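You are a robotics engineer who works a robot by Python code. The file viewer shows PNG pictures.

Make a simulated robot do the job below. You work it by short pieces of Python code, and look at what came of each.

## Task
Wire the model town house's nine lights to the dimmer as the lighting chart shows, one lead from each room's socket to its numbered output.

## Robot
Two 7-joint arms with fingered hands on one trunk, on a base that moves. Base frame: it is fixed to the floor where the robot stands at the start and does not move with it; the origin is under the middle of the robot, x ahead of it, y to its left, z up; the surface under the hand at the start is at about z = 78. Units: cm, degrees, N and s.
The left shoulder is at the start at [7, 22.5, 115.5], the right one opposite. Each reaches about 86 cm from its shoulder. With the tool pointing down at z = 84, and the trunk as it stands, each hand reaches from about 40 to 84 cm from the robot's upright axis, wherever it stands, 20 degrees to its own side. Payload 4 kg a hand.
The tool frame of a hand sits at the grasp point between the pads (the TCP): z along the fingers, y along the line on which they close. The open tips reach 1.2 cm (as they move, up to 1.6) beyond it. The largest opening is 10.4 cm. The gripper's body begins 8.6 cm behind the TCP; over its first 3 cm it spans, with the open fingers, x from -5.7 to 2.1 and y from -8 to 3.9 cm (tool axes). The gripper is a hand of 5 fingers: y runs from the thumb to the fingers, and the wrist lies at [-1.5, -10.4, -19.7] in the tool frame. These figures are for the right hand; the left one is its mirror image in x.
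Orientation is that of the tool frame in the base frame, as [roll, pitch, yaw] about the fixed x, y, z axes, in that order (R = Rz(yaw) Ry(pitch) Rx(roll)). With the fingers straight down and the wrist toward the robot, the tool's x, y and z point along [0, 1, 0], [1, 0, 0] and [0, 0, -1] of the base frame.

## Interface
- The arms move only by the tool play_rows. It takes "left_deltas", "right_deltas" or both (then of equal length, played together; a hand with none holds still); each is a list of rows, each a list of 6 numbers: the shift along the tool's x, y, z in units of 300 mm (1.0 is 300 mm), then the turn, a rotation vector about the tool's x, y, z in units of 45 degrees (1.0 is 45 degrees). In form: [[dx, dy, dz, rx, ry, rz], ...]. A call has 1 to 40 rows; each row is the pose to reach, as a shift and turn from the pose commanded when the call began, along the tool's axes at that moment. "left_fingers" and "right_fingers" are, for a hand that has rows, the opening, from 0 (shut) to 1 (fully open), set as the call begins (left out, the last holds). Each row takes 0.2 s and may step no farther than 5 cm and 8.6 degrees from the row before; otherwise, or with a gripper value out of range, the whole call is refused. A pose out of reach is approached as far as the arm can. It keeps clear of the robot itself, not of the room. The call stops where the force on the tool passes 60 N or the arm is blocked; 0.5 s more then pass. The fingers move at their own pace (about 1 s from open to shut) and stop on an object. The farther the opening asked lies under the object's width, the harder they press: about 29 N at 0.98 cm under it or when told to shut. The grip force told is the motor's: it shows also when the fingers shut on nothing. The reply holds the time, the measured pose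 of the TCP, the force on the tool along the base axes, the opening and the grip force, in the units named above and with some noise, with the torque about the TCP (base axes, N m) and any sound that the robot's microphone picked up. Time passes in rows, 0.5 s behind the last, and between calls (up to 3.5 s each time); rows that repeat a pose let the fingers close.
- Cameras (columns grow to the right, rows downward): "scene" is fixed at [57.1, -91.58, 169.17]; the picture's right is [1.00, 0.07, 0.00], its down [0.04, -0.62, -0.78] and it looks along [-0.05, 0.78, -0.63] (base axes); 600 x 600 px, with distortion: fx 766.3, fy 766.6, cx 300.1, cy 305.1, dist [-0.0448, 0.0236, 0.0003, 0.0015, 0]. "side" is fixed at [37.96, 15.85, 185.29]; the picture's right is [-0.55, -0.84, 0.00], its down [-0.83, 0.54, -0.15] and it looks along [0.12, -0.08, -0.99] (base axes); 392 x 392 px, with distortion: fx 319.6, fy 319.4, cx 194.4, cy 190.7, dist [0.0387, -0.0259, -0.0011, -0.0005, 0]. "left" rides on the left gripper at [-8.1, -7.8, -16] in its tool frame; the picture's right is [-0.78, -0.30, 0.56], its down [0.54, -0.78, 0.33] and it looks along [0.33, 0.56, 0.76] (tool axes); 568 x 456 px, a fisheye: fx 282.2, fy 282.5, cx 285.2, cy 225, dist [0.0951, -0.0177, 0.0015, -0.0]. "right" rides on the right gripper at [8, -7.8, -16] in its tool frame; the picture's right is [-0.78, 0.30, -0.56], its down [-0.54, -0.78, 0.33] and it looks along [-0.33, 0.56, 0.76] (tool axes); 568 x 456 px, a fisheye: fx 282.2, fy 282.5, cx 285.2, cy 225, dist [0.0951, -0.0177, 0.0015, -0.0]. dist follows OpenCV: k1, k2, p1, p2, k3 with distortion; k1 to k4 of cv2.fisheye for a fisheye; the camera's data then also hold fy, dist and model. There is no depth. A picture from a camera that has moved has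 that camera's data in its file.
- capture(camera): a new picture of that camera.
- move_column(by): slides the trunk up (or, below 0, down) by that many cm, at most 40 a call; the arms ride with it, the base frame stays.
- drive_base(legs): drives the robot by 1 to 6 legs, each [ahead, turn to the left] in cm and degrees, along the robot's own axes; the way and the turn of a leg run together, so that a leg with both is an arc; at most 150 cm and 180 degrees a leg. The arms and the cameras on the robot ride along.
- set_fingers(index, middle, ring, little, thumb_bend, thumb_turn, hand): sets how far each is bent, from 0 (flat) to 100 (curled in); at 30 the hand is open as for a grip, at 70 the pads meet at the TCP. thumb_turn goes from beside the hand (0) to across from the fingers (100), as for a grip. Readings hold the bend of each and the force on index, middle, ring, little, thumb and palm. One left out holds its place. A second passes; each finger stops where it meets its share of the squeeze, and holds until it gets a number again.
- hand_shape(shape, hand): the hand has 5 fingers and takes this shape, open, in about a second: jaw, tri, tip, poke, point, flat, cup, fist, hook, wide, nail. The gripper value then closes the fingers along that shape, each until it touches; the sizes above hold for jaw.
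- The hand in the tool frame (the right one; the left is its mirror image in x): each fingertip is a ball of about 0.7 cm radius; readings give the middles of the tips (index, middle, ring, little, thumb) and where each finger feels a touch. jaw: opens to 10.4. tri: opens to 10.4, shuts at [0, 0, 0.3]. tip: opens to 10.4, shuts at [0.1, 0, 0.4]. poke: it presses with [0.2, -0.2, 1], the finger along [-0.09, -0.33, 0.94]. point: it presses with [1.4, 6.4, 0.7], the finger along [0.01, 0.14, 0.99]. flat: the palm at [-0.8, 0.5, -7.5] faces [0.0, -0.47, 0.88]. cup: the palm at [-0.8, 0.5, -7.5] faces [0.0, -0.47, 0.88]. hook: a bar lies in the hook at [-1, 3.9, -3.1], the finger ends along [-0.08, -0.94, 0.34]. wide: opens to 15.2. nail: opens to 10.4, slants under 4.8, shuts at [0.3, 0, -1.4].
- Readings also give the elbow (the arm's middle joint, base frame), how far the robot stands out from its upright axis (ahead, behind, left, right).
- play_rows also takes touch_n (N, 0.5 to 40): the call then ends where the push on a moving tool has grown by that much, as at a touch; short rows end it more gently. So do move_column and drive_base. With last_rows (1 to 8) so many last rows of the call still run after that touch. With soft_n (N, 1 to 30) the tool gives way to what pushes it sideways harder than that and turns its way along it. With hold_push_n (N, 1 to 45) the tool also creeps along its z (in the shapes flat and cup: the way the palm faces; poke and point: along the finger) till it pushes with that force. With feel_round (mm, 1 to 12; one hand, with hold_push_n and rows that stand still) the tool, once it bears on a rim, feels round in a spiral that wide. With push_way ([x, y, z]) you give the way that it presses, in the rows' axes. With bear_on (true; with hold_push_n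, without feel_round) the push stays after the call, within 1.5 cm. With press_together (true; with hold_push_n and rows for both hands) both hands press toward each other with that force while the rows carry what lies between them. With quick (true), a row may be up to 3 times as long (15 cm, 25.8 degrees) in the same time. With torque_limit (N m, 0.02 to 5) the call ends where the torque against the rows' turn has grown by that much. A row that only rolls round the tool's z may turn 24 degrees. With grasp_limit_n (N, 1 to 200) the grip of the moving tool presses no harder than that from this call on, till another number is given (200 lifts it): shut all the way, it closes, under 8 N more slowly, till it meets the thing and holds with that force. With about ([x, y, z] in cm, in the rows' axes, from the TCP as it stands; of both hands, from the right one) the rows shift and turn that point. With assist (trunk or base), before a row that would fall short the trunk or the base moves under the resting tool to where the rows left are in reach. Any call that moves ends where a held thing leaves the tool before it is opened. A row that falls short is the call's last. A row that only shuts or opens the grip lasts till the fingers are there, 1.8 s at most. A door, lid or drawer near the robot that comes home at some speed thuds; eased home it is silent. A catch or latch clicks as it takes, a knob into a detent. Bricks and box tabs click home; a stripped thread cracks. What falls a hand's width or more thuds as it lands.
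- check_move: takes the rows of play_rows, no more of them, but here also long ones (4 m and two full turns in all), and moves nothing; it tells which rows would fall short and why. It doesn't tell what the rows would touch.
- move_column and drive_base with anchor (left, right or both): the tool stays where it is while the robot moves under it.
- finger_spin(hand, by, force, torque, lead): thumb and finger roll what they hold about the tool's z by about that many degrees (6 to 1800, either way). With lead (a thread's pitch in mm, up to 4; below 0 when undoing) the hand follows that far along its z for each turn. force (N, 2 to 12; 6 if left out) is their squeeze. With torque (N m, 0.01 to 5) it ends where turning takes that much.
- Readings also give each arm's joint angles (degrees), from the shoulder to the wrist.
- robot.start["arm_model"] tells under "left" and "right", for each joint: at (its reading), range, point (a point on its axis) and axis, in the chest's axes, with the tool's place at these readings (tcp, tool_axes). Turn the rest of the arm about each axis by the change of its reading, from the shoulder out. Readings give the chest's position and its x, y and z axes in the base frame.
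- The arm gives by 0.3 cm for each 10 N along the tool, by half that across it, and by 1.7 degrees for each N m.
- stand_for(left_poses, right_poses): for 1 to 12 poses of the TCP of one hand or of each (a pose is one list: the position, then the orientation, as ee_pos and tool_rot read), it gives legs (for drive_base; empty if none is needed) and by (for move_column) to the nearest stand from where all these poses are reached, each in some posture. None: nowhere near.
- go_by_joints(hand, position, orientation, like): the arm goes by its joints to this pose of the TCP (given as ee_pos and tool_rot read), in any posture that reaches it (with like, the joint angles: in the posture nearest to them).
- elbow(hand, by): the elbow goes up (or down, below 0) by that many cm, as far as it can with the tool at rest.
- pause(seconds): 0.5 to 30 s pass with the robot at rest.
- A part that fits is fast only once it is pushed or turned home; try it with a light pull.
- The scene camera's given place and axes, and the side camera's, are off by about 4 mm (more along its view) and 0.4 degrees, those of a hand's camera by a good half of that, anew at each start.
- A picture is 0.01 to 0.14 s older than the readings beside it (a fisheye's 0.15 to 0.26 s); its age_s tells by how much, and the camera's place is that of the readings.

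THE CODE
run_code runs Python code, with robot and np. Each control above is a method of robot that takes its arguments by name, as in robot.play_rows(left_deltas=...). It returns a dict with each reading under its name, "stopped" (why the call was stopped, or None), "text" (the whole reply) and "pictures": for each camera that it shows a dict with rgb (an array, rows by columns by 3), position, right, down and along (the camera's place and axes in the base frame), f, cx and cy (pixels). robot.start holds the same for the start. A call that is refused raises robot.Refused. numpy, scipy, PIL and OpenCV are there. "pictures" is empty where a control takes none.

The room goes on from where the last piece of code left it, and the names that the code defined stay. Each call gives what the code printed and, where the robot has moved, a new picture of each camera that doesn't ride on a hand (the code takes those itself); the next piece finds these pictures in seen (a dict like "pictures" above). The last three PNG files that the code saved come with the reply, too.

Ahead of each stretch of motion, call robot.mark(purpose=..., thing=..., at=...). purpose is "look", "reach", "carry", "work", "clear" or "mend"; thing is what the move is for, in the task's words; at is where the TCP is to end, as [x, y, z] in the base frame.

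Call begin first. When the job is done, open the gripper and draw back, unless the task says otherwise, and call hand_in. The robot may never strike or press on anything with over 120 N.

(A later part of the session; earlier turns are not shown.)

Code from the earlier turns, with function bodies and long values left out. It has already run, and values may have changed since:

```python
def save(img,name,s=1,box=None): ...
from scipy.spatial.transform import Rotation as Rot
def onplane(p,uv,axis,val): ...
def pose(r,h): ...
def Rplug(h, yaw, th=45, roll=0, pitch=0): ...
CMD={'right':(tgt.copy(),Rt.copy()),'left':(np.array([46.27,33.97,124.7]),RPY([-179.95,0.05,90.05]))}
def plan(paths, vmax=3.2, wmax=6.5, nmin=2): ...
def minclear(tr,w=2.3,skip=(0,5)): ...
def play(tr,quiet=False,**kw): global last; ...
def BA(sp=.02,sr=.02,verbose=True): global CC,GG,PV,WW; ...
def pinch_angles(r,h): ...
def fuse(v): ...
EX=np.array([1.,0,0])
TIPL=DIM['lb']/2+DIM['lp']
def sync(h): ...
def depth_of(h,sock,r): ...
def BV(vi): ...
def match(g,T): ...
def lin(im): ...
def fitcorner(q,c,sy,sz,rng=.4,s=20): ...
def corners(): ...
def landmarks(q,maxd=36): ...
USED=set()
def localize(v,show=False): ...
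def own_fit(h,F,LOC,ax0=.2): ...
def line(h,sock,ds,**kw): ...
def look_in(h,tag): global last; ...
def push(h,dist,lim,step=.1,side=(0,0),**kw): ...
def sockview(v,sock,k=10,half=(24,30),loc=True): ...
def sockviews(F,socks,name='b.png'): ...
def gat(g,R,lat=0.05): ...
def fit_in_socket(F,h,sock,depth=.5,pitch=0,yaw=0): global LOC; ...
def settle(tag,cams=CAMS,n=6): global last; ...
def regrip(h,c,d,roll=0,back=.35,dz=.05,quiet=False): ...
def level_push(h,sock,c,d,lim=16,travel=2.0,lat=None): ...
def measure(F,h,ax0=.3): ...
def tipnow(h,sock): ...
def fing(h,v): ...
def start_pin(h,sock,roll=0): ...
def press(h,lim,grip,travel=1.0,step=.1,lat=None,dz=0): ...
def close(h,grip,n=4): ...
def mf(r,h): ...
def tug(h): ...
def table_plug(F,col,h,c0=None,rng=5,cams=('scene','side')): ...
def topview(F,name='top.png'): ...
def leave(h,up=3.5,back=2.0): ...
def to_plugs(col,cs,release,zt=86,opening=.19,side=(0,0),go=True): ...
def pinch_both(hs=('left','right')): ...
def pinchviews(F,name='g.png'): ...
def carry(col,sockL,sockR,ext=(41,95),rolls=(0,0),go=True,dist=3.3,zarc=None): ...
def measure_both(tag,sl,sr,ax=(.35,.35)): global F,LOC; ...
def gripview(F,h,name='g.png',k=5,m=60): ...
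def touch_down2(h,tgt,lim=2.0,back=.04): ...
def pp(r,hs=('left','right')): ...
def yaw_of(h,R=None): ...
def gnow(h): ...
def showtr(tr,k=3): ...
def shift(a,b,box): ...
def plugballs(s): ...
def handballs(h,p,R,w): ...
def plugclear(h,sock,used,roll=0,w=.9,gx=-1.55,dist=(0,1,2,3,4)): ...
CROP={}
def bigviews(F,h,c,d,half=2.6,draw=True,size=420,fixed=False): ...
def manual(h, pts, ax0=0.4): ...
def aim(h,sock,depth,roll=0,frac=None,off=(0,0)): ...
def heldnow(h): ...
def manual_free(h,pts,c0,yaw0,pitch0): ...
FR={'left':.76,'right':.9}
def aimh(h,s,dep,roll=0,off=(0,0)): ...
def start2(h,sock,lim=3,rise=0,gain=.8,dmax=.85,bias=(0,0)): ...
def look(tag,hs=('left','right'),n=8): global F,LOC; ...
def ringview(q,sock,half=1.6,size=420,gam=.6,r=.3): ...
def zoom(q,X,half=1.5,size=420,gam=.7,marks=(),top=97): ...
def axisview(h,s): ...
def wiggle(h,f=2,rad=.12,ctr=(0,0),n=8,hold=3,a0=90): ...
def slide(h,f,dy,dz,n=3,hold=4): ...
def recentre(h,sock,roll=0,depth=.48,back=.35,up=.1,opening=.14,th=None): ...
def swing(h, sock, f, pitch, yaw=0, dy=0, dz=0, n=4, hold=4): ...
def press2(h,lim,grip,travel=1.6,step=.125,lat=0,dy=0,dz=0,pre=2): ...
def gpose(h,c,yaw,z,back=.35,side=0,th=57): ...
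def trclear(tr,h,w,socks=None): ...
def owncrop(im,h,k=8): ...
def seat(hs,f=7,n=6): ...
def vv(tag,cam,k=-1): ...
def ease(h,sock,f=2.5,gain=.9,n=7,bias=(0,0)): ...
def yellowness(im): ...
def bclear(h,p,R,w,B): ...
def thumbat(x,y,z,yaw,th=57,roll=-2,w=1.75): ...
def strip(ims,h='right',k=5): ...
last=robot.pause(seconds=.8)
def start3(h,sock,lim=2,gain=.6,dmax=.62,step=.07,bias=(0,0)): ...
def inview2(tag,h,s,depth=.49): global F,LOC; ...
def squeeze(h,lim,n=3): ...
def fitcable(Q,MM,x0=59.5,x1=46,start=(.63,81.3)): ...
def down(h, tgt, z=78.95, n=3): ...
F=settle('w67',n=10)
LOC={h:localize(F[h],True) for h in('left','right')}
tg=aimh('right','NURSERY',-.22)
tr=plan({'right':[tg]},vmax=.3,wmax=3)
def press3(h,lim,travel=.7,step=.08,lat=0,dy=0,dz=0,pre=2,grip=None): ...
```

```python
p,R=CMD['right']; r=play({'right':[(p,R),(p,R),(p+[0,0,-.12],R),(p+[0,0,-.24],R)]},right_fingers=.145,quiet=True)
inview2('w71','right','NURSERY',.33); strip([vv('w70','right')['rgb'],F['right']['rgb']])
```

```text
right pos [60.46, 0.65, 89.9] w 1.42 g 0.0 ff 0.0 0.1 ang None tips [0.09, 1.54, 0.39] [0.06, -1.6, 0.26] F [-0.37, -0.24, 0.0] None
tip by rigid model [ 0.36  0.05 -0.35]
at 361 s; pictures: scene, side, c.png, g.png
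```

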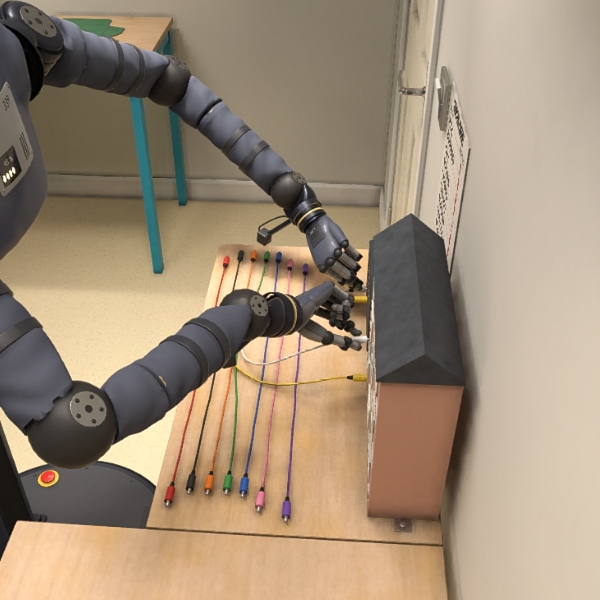

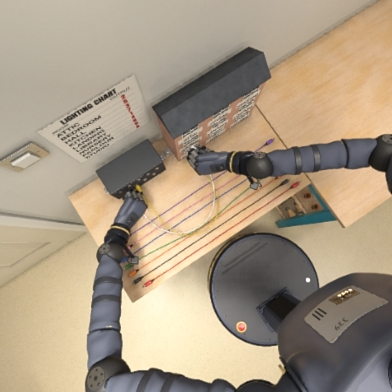

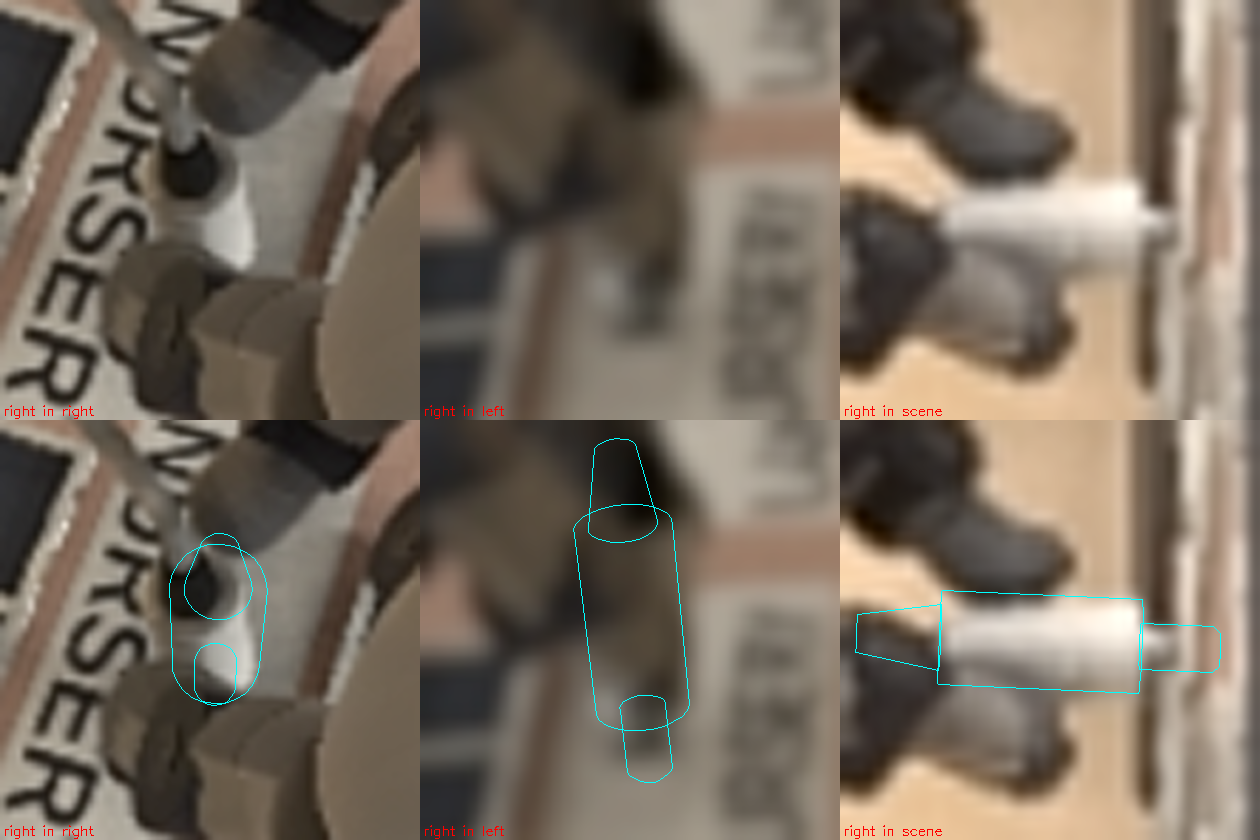

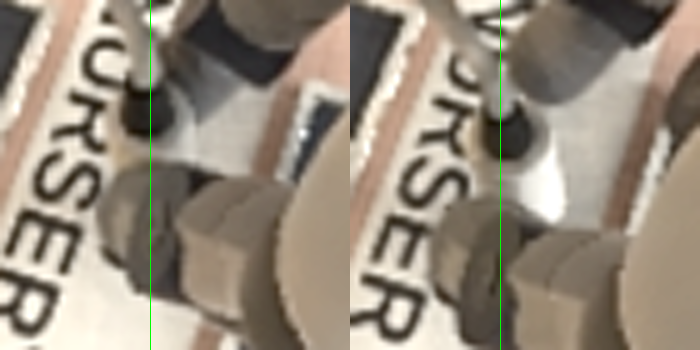

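```python
def axis_from_rear(h,sock,u,v,depth):
    # rear face centre picked in the own-camera tile -> plug centre and direction
    q,u0,v0,k=CROP[h,h]; P=onplane(q,(np.array([u%420,v%420])+.5)/k-.5+[u0,v0],0,WW[sock][0]-(3.35-depth)); o=WW[sock]+[.12,0,0]; d=(o-P)/np.linalg.norm(o-P)
    print('rear - axis',(P-WW[sock])[1:].round(2),'pitch,yaw',np.degrees([np.arcsin(d[2]),np.arctan2(d[1],d[0])]).round(1)); return P+d*1.2,d
cP,dP=axis_from_rear('right','NURSERY',191,172,.33); sync('right')
R=Rplug('right',0,64); tgt=gat(cP-dP*.33+[0,0,.04],R,-.06); print(tgt[0].round(2),CMD['right'][0].round(2))
tr=plan({'right':[tgt]},vmax=.3,wmax=4); tr['right'].append(tgt); r=play(tr,quiet=True)
inview2('w72','right','NURSERY',.33); q,pt,Rt=LOC['right']; print('G - plug',(pt+Rt@np.array([0,-.06,.37])-(cP-dP*.33)).round(2)); strip([vv('w71','right')['rgb'],F['right']['rgb']])
```

```text
rear - axis [-0.15 -0.28] pitch,yaw [5.1 2.8]
[60.53  0.58 89.74] [60.46  0.7  89.85]
right pos [60.39, 0.54, 89.78] w 1.42 g 0.0 ff 0.0 0.0 ang None tips [0.09, 1.54, 0.39] [0.06, -1.6, 0.26] F [-0.19, -0.09, -0.13] None
tip by rigid model [ 0.41 -0.09 -0.07]
G - plug [-0.06 -0.04  0.07]
at 363 s; pictures: scene, side, c.png, g.png
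```

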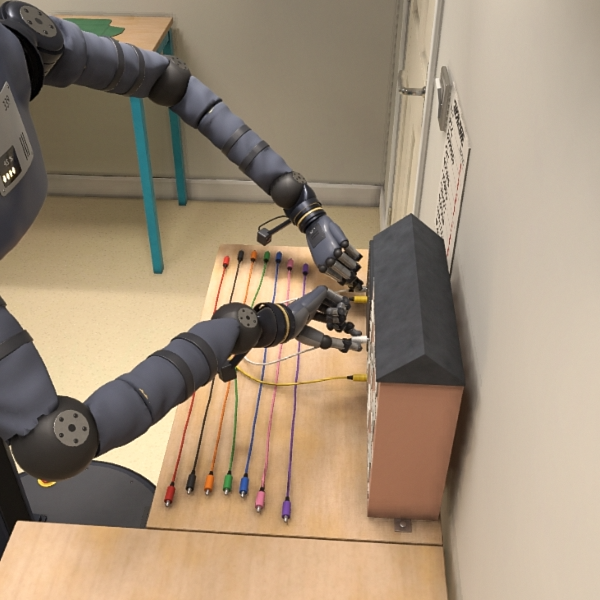

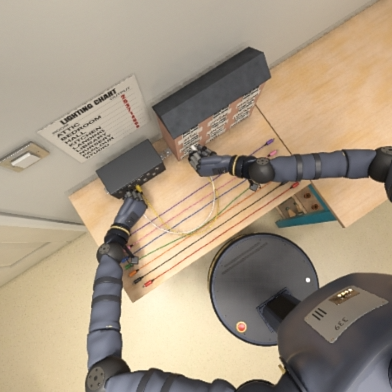

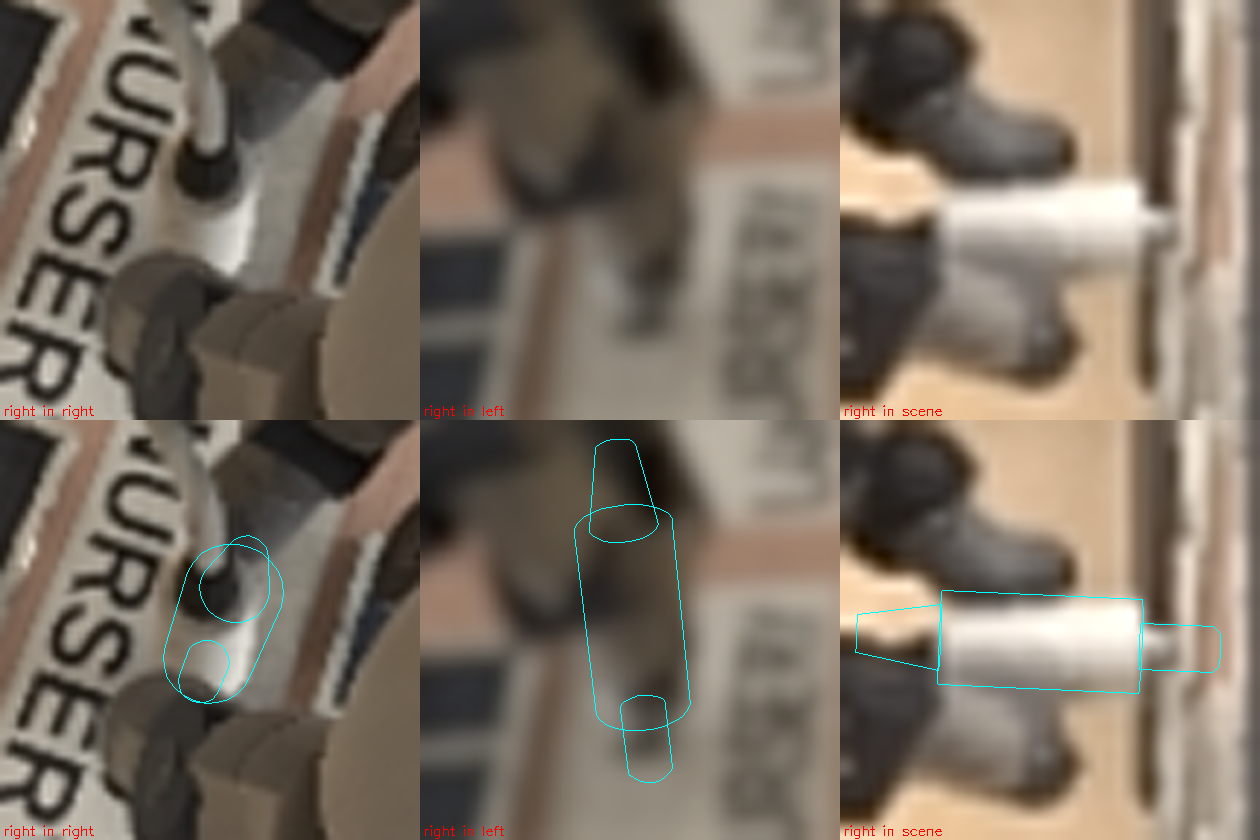

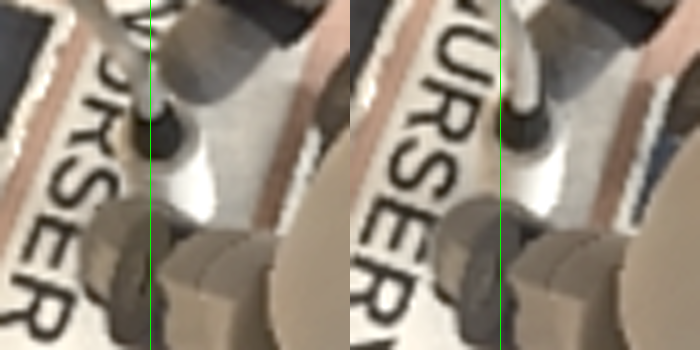

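```python
r=play({'right':[CMD['right']]*4},grasp_limit_n=5,quiet=True,right_fingers=0.0); pp(r,['right']); print(r['right_touch'])
inview2('w73','right','NURSERY',.33); print(last['right_touch']); strip([vv('w72','right')['rgb'],F['right']['rgb']])
```

```text
right pos [60.39, 0.56, 89.77] w 0.55 g 4.4 ff 5.3 5.0 ang [-5, 3] tips [0.09, 1.13, 0.4] [-0.05, -1.27, 0.28] F [0.09, 0.25, 0.17] None
[[-0.02, 0.56, 0.5], None, None, None, [-0.01, -0.6, 0.28]]
right pos [60.39, 0.56, 89.77] w 0.55 g 4.8 ff 5.4 5.0 ang [1, 2] tips [0.09, 1.13, 0.4] [-0.05, -1.27, 0.28] F [0.16, 0.64, 0.0] None
tip by rigid model [ 0.4  -0.07 -0.09]
[[0.01, 0.66, 0.57], None, None, None, [-0.03, -0.56, 0.29]]
at 365 s; pictures: scene, side, c.png, g.png
```

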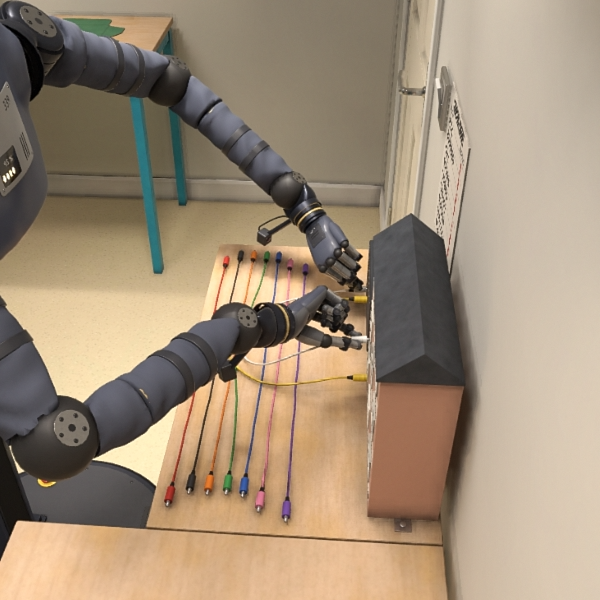

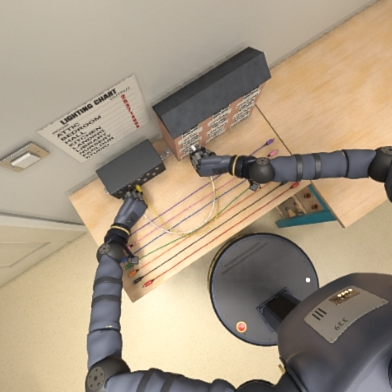

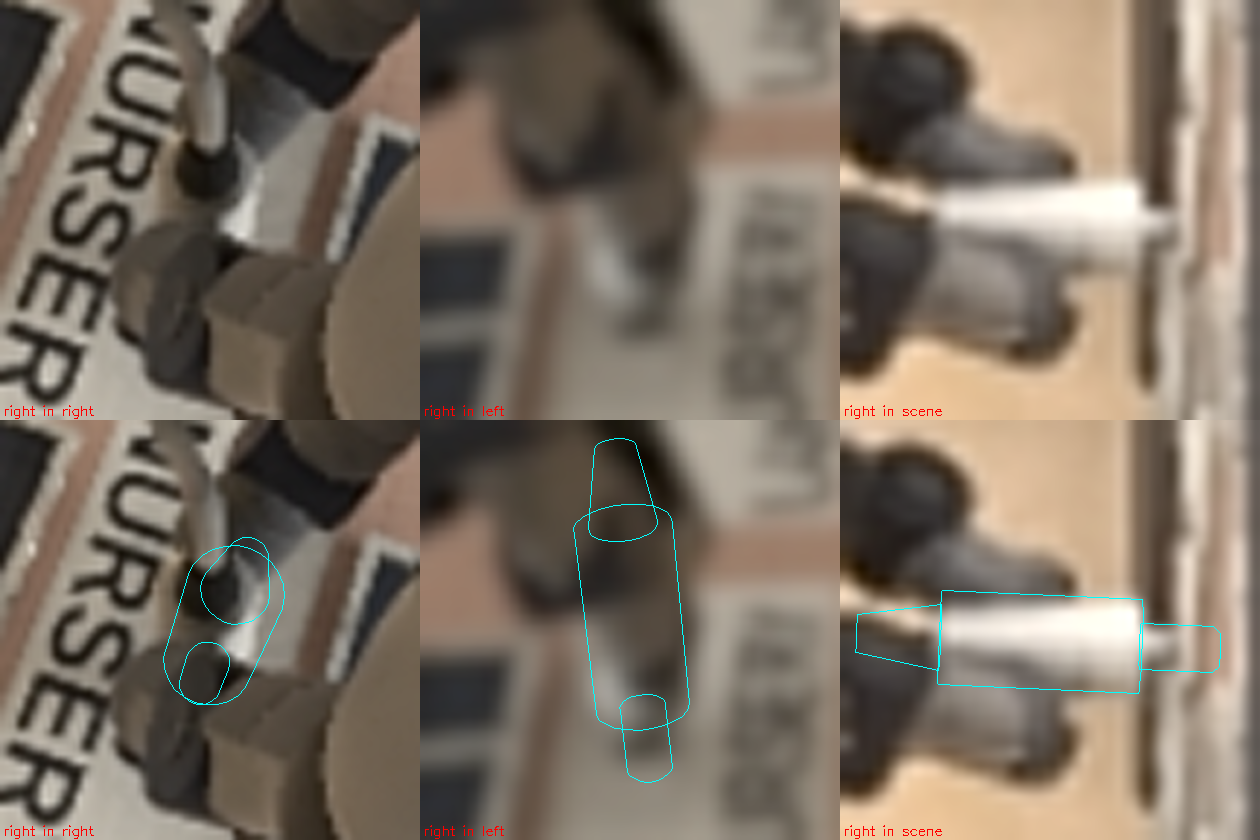

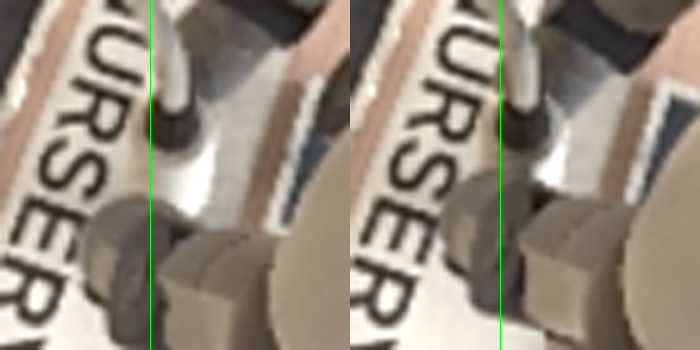

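```python
def press4(h,sock,lim,grip,travel=.9,step=.09,lat=0,pitch=0,yaw=0,pre=3,dy=0,dz=0):
    # straighten about the socket's mouth (pitch>0 raises the rear, yaw>0 moves the rear to the right), then push
    p,R=CMD[h]; o=WW[sock]+[.1,0,0]; tr=[]
    for i in range(1,pre+1):
        Q=Rot.from_rotvec(np.radians([0,pitch,yaw])*i/pre).as_matrix(); tr.append((o+Q@(p-o)+np.array([.12,dy,dz])*i/pre,Q@R))
    p1,R1=tr[-1]; tr+=[(p1+np.array([1,lat,0])*step*i,R1) for i in range(1,int(round(travel/step))+1)]
    x0=pose(last,h)[0]; r=play({h:tr},touch_n=lim,quiet=True,grasp_limit_n=grip)
    if r['stopped'] and 'force' in r['stopped']: CMD[h]=(CMD[h][0]-np.array([r[h+'_wrist_force'][0]*.04,0,0]),R1)
    print(h,'press: moved',(pose(r,h)[0]-x0).round(2),'F',r[h+'_wrist_force'],'g',r[h+'_gripper_force'],'ff',r[h+'_finger forces'][0],r[h+'_finger forces'][4],'ang',pinch_angles(r,h),'tips',r[h+'_fingertips'][0],r[h+'_fingertips'][4],[l[:70] for l in r['text'].split('\n') if l.startswith(('heard','stopped'))]); return r
press4('right','NURSERY',7,13,pitch=5.5,yaw=-1.5); inview2('w74','right','NURSERY',.49); print(last['right_touch']); strip([vv('w73','right')['rgb'],F['right']['rgb']])
```

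```text
right press: moved [0.28 0.03 0.44] F [-1.9, 0.4, -0.9] g 13.4 ff 13.6 13.3 ang [9, -2] tips [0.03, 1.03, 0.39] [0.02, -1.13, 0.27] ['stopped in row 11 (right hand): the force on the tool changed by as mu']
right pos [60.67, 0.55, 90.2] w 0.55 g 12.9 ff 13.9 13.1 ang [6, 2] tips [0.03, 1.03, 0.39] [0.02, -1.13, 0.27] F [-2.25, 0.84, -0.37] None
tip by rigid model [ 0.6  -0.04 -0.05]
[[0.08, 0.6, 0.39], None, None, None, [0.02, -0.57, 0.31]]
at 368 s; pictures: scene, side, c.png, g.png
```

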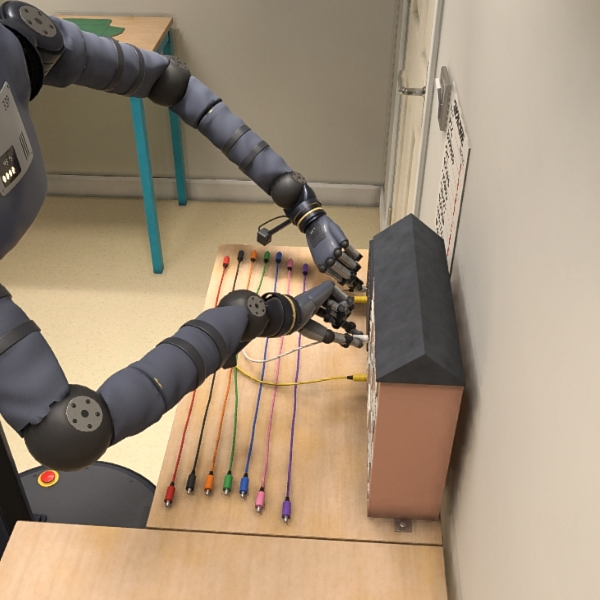

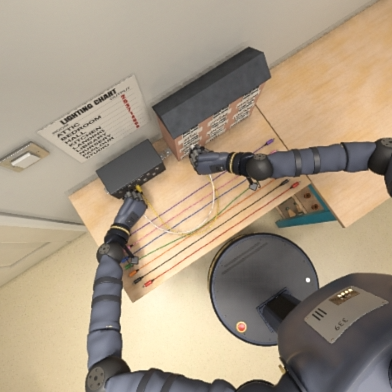

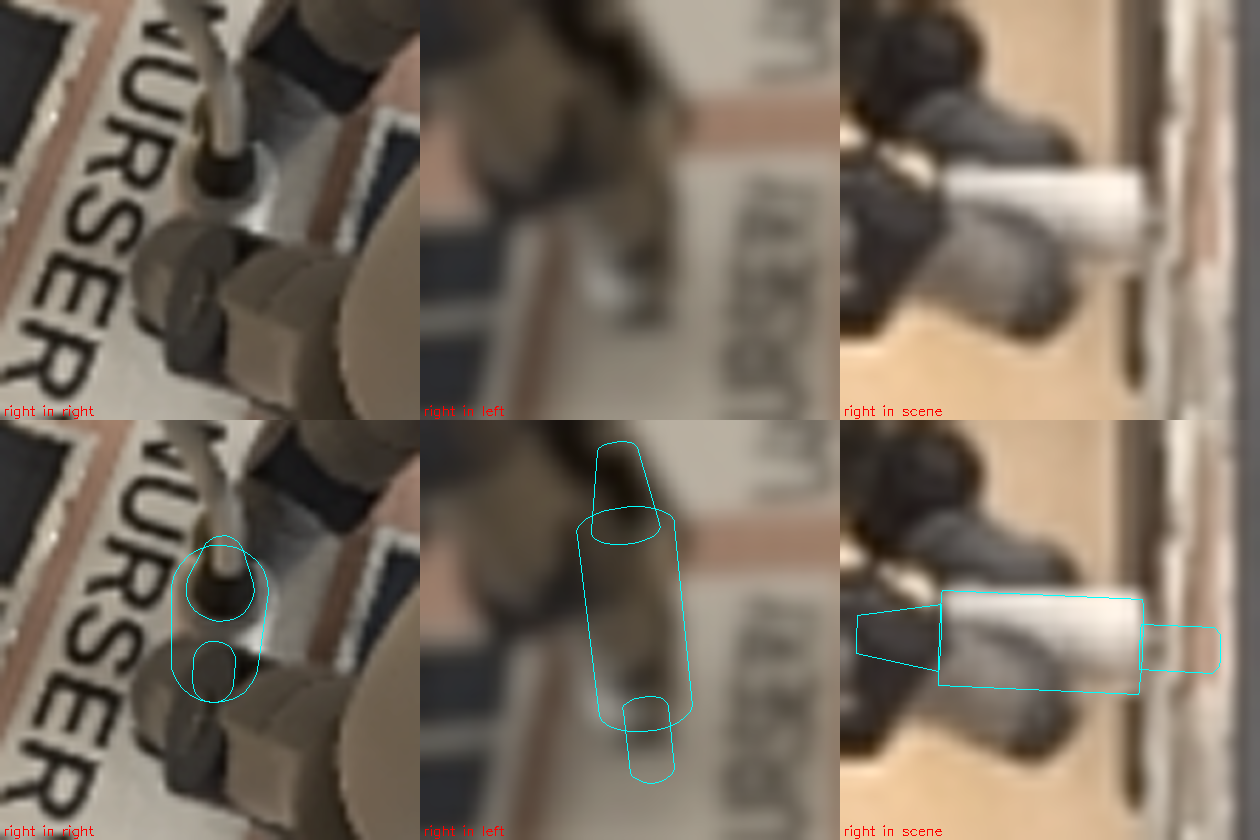

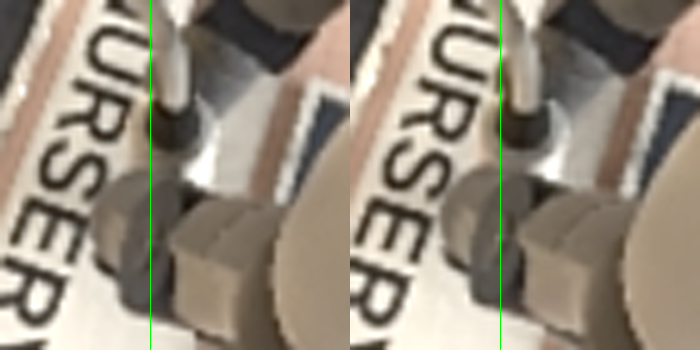

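```python
r=press2('right',13,21,1.6,.125,lat=0,dy=.06,dz=-.06,pre=2)
if 'snap' in r['text']: tug('right'); USED.add('NURSERY')
F=settle('w75',n=8); LOC={h:localize(F[h]) for h in('left','right')}; pp(last); sockviews(F,[6,'NURSERY'])
```

```text
right press: moved [ 0.48  0.2  -0.1 ] F [-4.9, 0.0, 0.5] g 21.2 ff 21.2 22.3 ang [0, 10] tips [0.03, 1.03, 0.39] [0.06, -1.02, 0.29] ['heard: snap', 'stopped in row 14 (right hand): the force on the tool changed by as mu']
right tug: force [0.75, -0.47, 0.03]
left pos [61.22, 25.28, 82.21] w 0.02 g 5.2 ff 0.1 0.0 ang None tips [-0.13, 0.56, 0.34] [0.18, -0.27, 0.2] F [-1.76, 0.66, 2.59] None
right pos [61.2, 0.7, 89.94] w 0.54 g 21.3 ff 20.6 21.1 ang [23, 9] tips [0.03, 1.03, 0.39] [-0.08, -1.04, 0.28] F [0.96, -0.97, 0.26] None
at 373 s; pictures: scene, side, b.png
```

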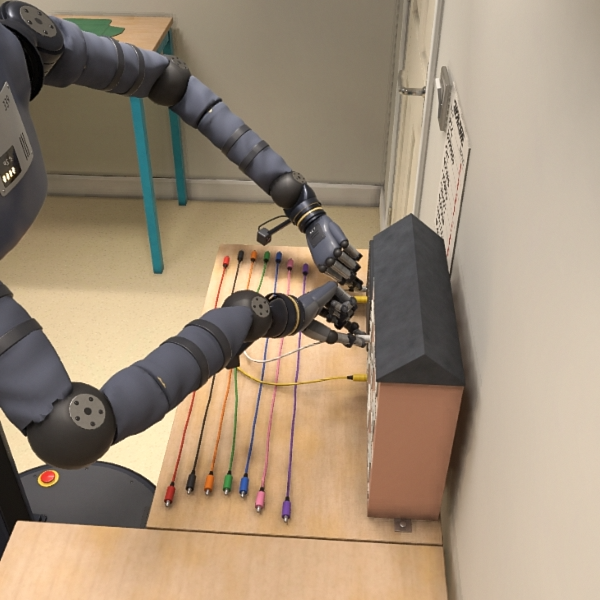

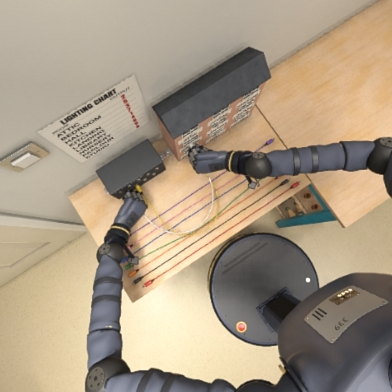

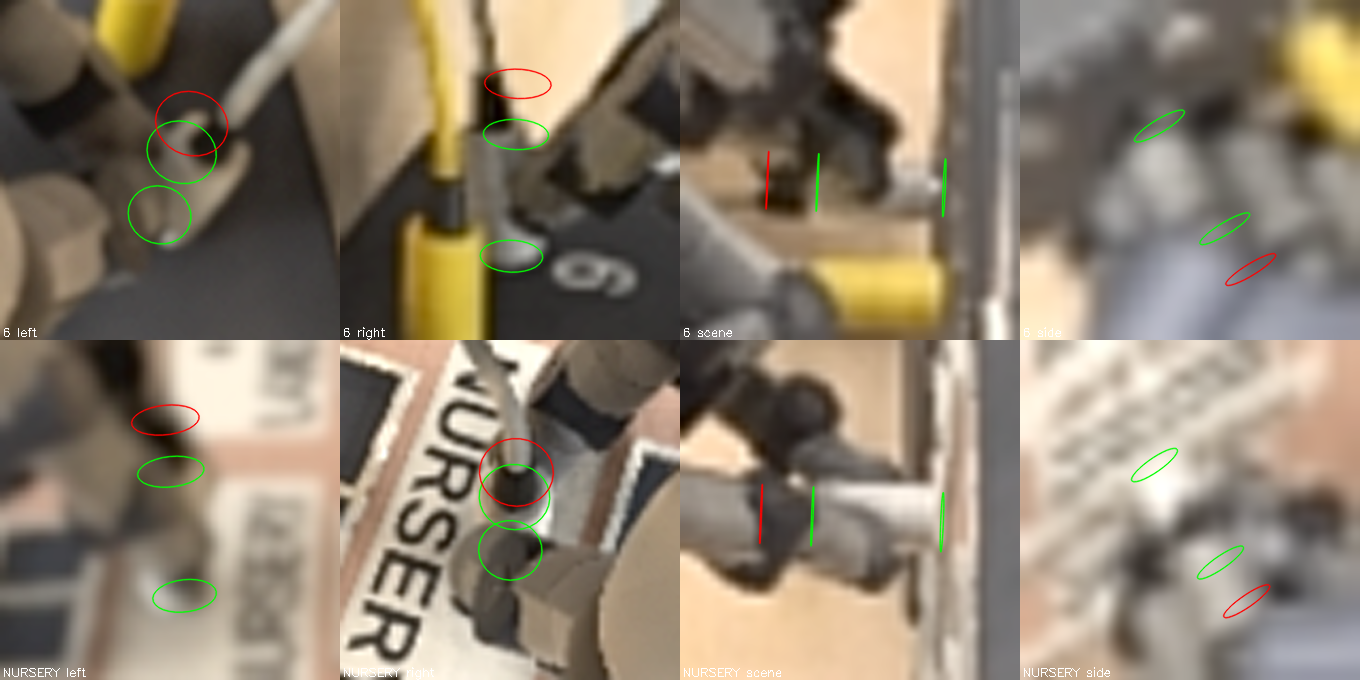

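```python
sync('left'); sync('right'); pl,Rl=CMD['left']; pr,Rr=CMD['right']
robot.mark(purpose='mend',thing='the white plug in output 6',at=list(pl))
r=play({'left':[(pl+[0,0,.05],Rl)]*3,'right':[(pr,Rr)]*3},left_fingers=.17,right_fingers=.19,quiet=True)
F=settle('w76',n=10); LOC={h:localize(F[h]) for h in('left','right')}; pp(last); c=WW[6]+[.95-TIPL,0,0]
save(np.vstack([bigviews(F,'left',c,EX,draw=False),bigviews(F,'left',c,EX)]),'c.png'); sockviews(F,[6,'NURSERY'])
```

```text
left pos [61.23, 25.28, 82.19] w 1.62 g 0.0 ff 0.1 0.1 ang None tips [-0.07, 1.53, 0.36] [0.01, -1.75, 0.26] F [0.11, -0.03, -0.3] None
right pos [61.21, 0.73, 89.93] w 2.12 g 0.1 ff 0.0 0.1 ang None tips [-0.02, 1.71, 0.4] [-0.02, -1.79, 0.2] F [-0.55, -0.33, -0.41] None
at 375 s; pictures: scene, side, c.png, b.png
```

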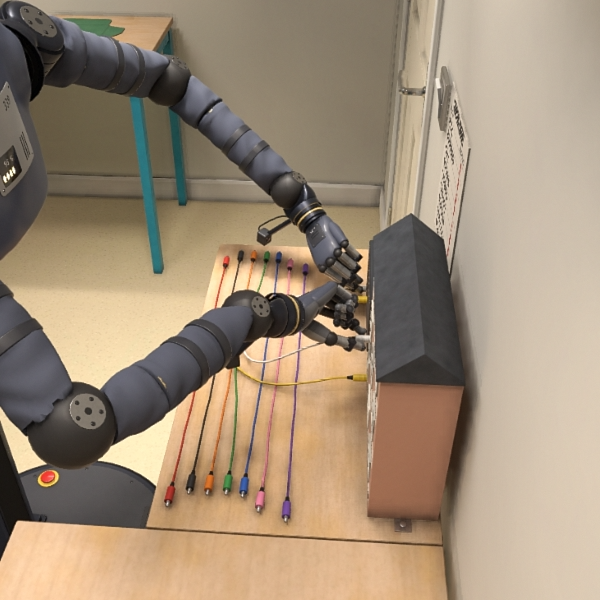

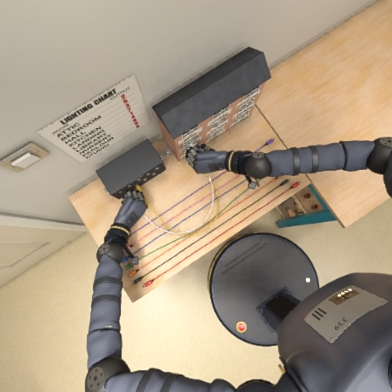

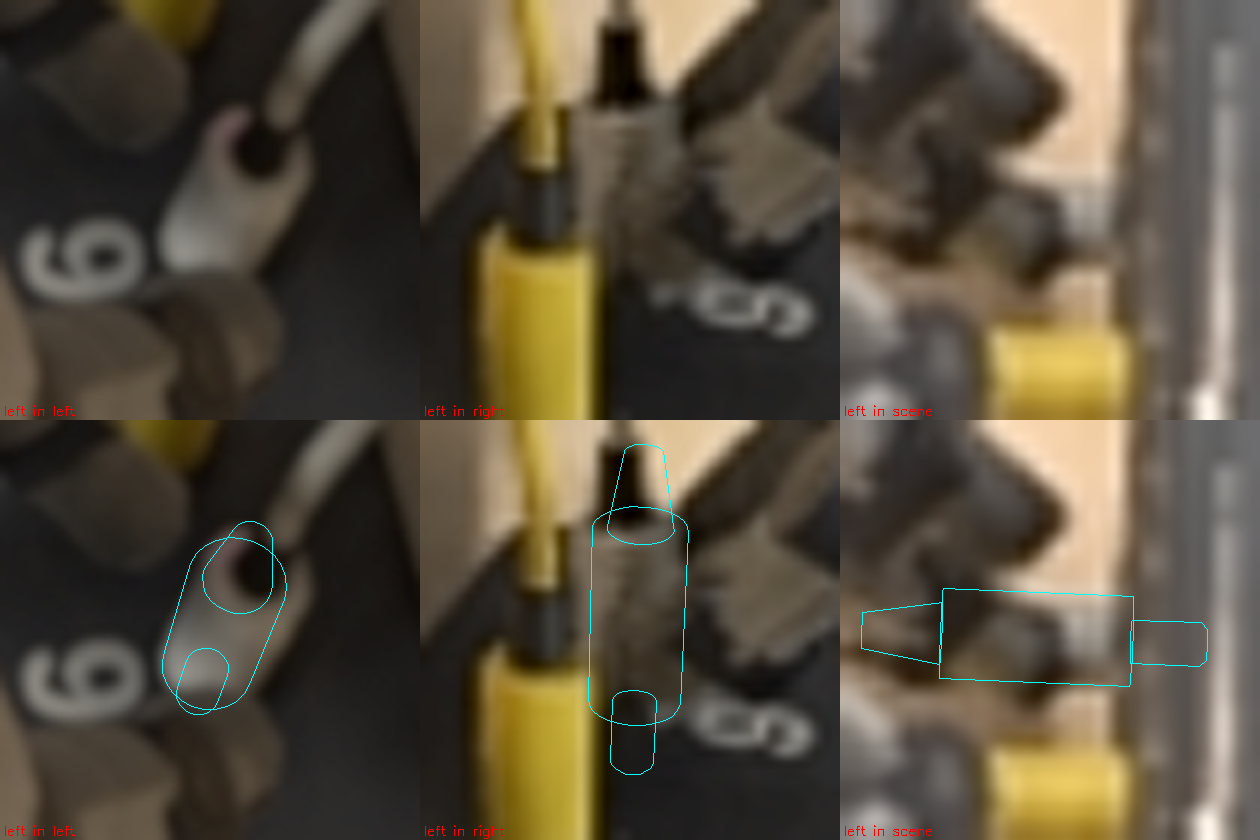

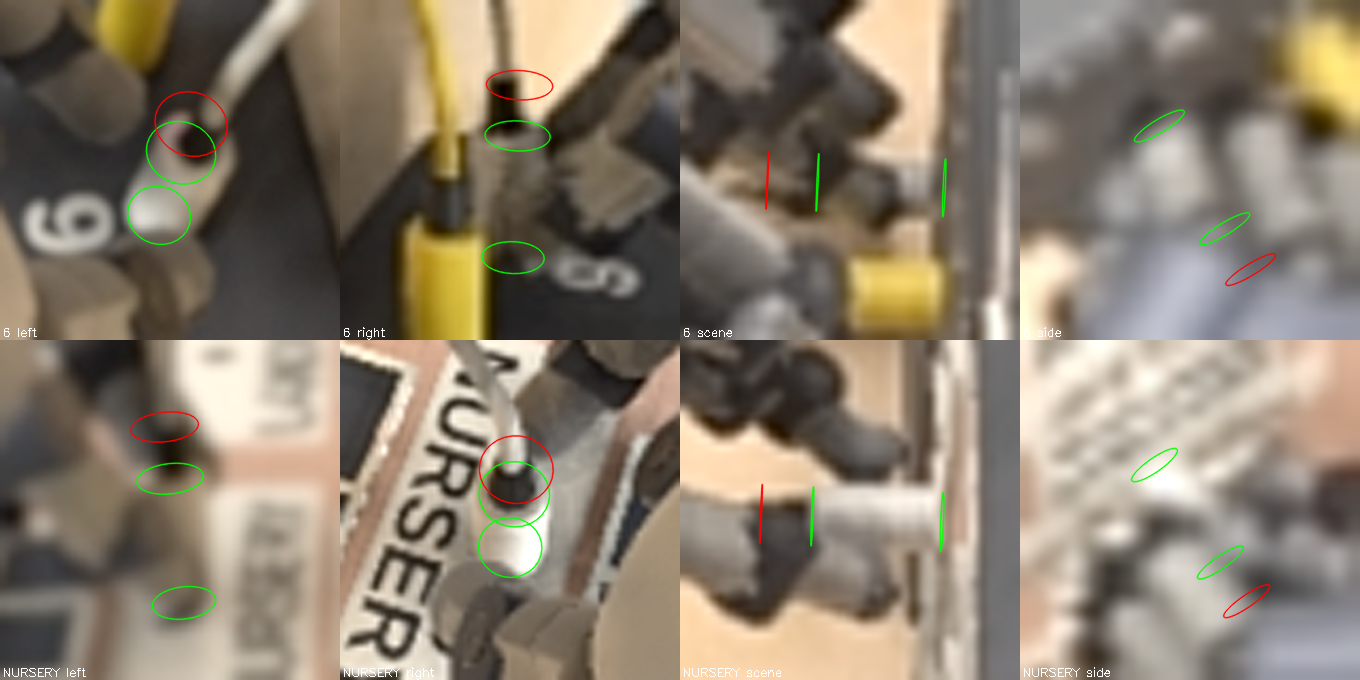

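```python
cP,dP=axis_from_rear('left',6,260,154,.8); sync('left')
R=Rplug('left',0,56,-8); tgt=gat(cP-dP*.4+[0,0,.05],R,-.08)
tr=plan({'left':[tgt]},vmax=.5,wmax=4); tr['left'].append(tgt); print(minclear(tr,1.7),trclear(tr,'left',1.7,[7])); r=play(tr,quiet=True)
F=settle('w77',n=8); LOC={h:localize(F[h]) for h in('left','right')}; q,pt,Rt=LOC['left']; e=pt+Rt@np.array([0,-.08,.37])-(cP-dP*.4); print('G - plug',e.round(2),last['left_ee_pos'],pt.round(2))
save(np.vstack([bigviews(F,'left',cP,dP,draw=False),bigviews(F,'left',cP,dP)]),'c.png'); strip([vv('w24','left')['rgb'],vv('w18','left')['rgb'],vv('in9','left')['rgb'],F['left']['rgb']],'left')
```

```text
rear - axis [ 0.01 -0.24] pitch,yaw [ 5.2 -0.2]
{'left': {'dimmer': (1.82, 11, 0), 'table': (2.95, 25, 2)}} (0.24, 7, 'body', 3)
G - plug [ 0.13  0.05 -0.01] [61.29, 25.2, 81.16] [61.13 25.29 81.14]
at 377 s; pictures: scene, side, c.png, g.png
```

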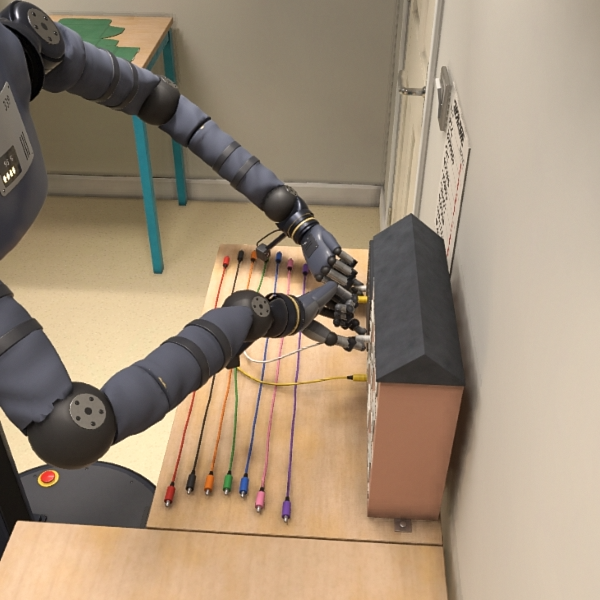

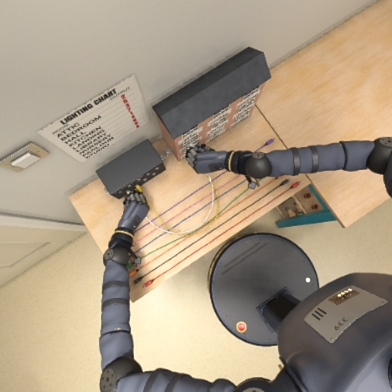

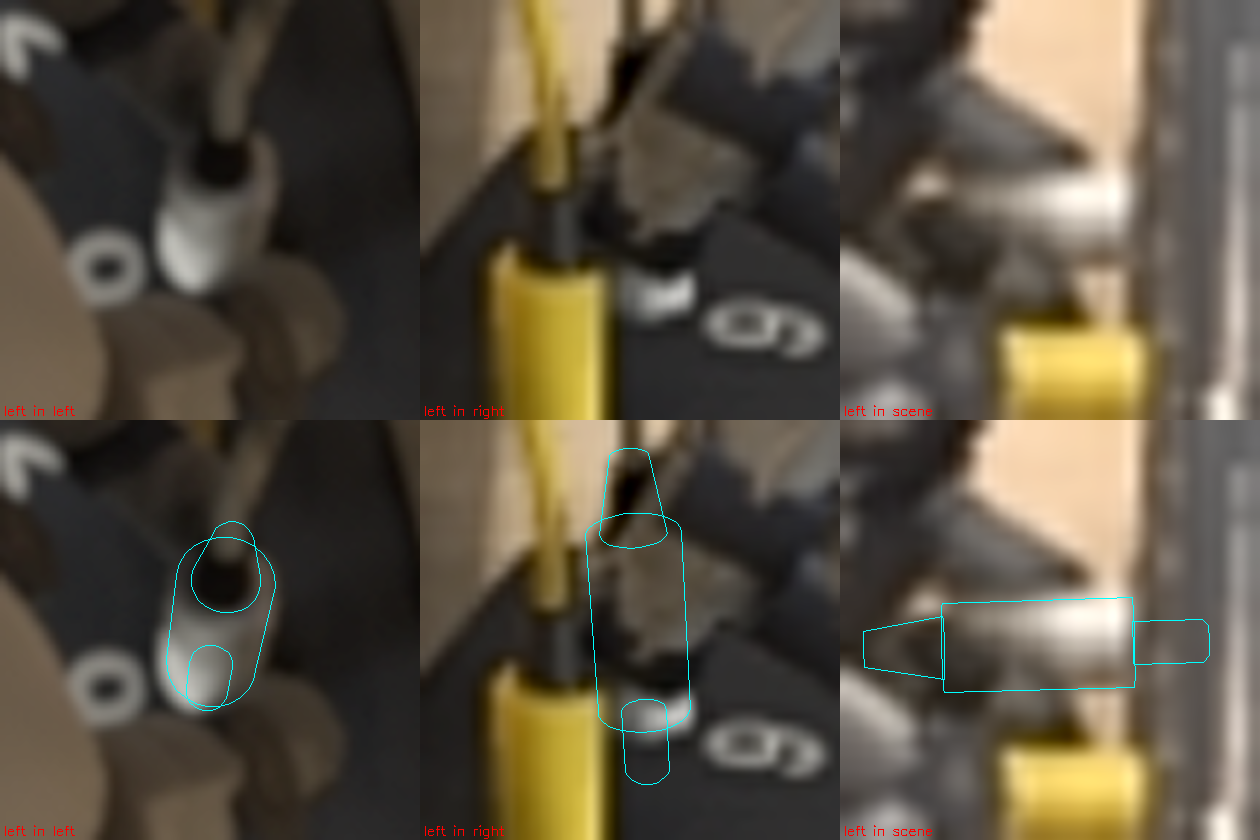

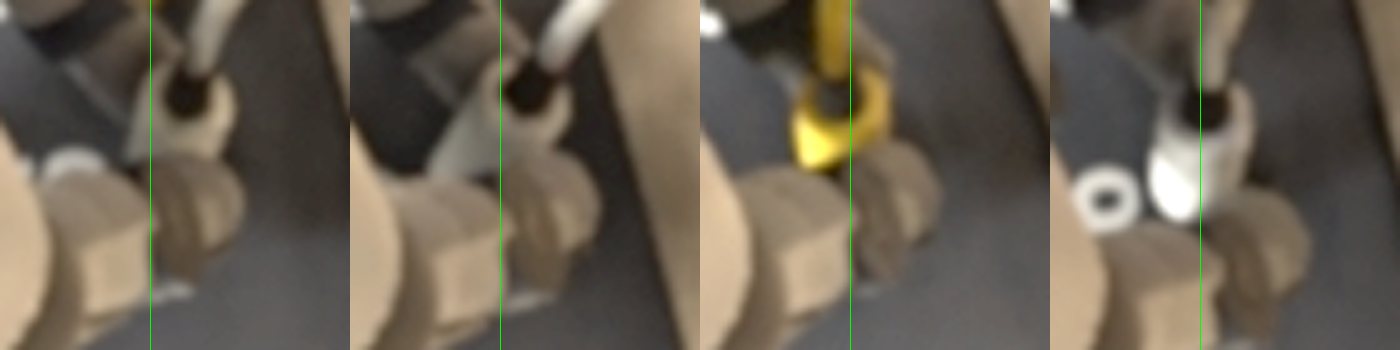

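```python
p,R=CMD['left']; r=play({'left':[(p+[-.05,0,.03],R)]*4},grasp_limit_n=6,quiet=True,left_fingers=0.0); pp(r,['left'])
r=press4('left',6,13,20,travel=1.2,step=.12,lat=.15,pitch=5)
F=settle('w78',n=8); LOC={h:localize(F[h]) for h in('left','right')}; pp(last,['left']); save(np.vstack([bigviews(F,'left',c,EX,draw=False),bigviews(F,'left',c,EX)]),'c.png')
```

```text
left pos [61.24, 25.25, 81.14] w 0.65 g 5.9 ff 6.9 6.0 ang [5, -3] tips [-0.06, 1.02, 0.37] [0.01, -1.17, 0.29] F [0.62, -1.0, -0.02] None
left press: moved [ 0.27 -0.07  0.16] F [-3.7, -1.2, -1.3] g 20.1 ff 20.3 19.7 ang [-9, -26] tips [-0.12, 0.83, 0.42] [-0.04, -1.15, 0.32] ['stopped in row 13 (left hand): the force on the tool changed by as muc']
left pos [61.5, 25.18, 81.32] w 0.39 g 19.5 ff 20.5 19.6 ang [-18, -9] tips [-0.12, 0.83, 0.42] [-0.08, -1.12, 0.19] F [-4.1, -1.05, -1.94] None
at 382 s; pictures: scene, side, c.png
```

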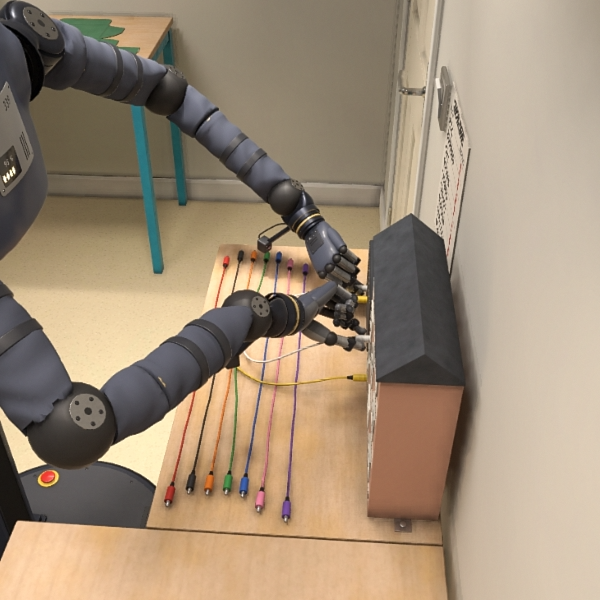

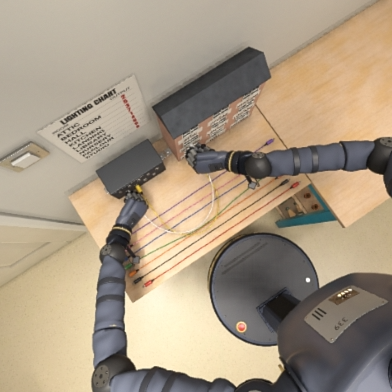

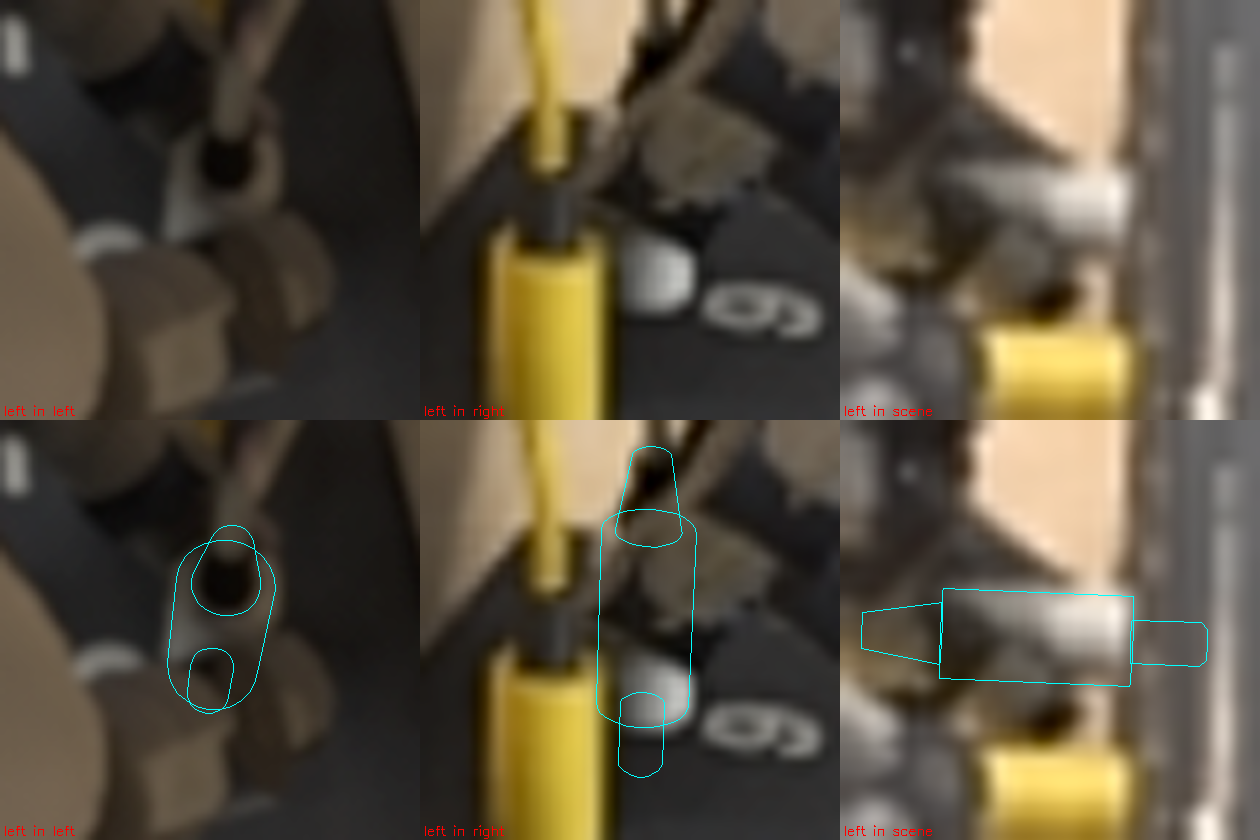

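```python
def tug(h,f=3.2):
    p,R=CMD[h]; fx=mf(last,h)[0]
    dx=(f-fx)/(13 if h=='left' else 15); k=.15 if h=='left' else 0
    r=play({h:[(p-np.array([1,k,0])*dx*s,R) for s in(.35,.7,1,1,1)]},quiet=True)
    print(h,'tug: force',mf(r,h),'pos',r[h+'_ee_pos']); return r
tug('left')
r=play({'left':[CMD['left']]*2},left_fingers=.16,quiet=True)
F=settle('w79',n=8); LOC={h:localize(F[h]) for h in('left','right')}; sockviews(F,[6,'NURSERY'])
for col in('purple','pink'):
    for h,c0 in(('left',{'purple':[50.7,34.3,0],'pink':[47.9,35.7,0]}[col]),('right',{'purple':[51.4,-24.1,0],'pink':[47.6,-22.7,0]}[col])): table_plug(F,col,h,c0,4)
topview(F)
```

```text
left tug: force [2.2, -1.0, -2.28] pos [61.3, 25.21, 81.35]
   purple left scene [50.78 34.1  78.57] 92.7 0.09
   purple left side [51.57 35.84 78.57] 110.7 0.53
   purple right scene [ 51.56 -24.24  78.57] -89.3 0.08
   purple right side [ 51.59 -24.23  78.57] -89.3 0.05
   pink left scene [47.57 35.62 78.57] 92.0 0.23
   pink left side [47.18 36.71 78.57] 100.0 0.49
   pink right scene [ 47.66 -22.86  78.57] -92.0 0.17
   pink right side [ 45.06 -22.43  78.57] -102.0 0.47
at 385 s; pictures: scene, side, b.png, top.png
```

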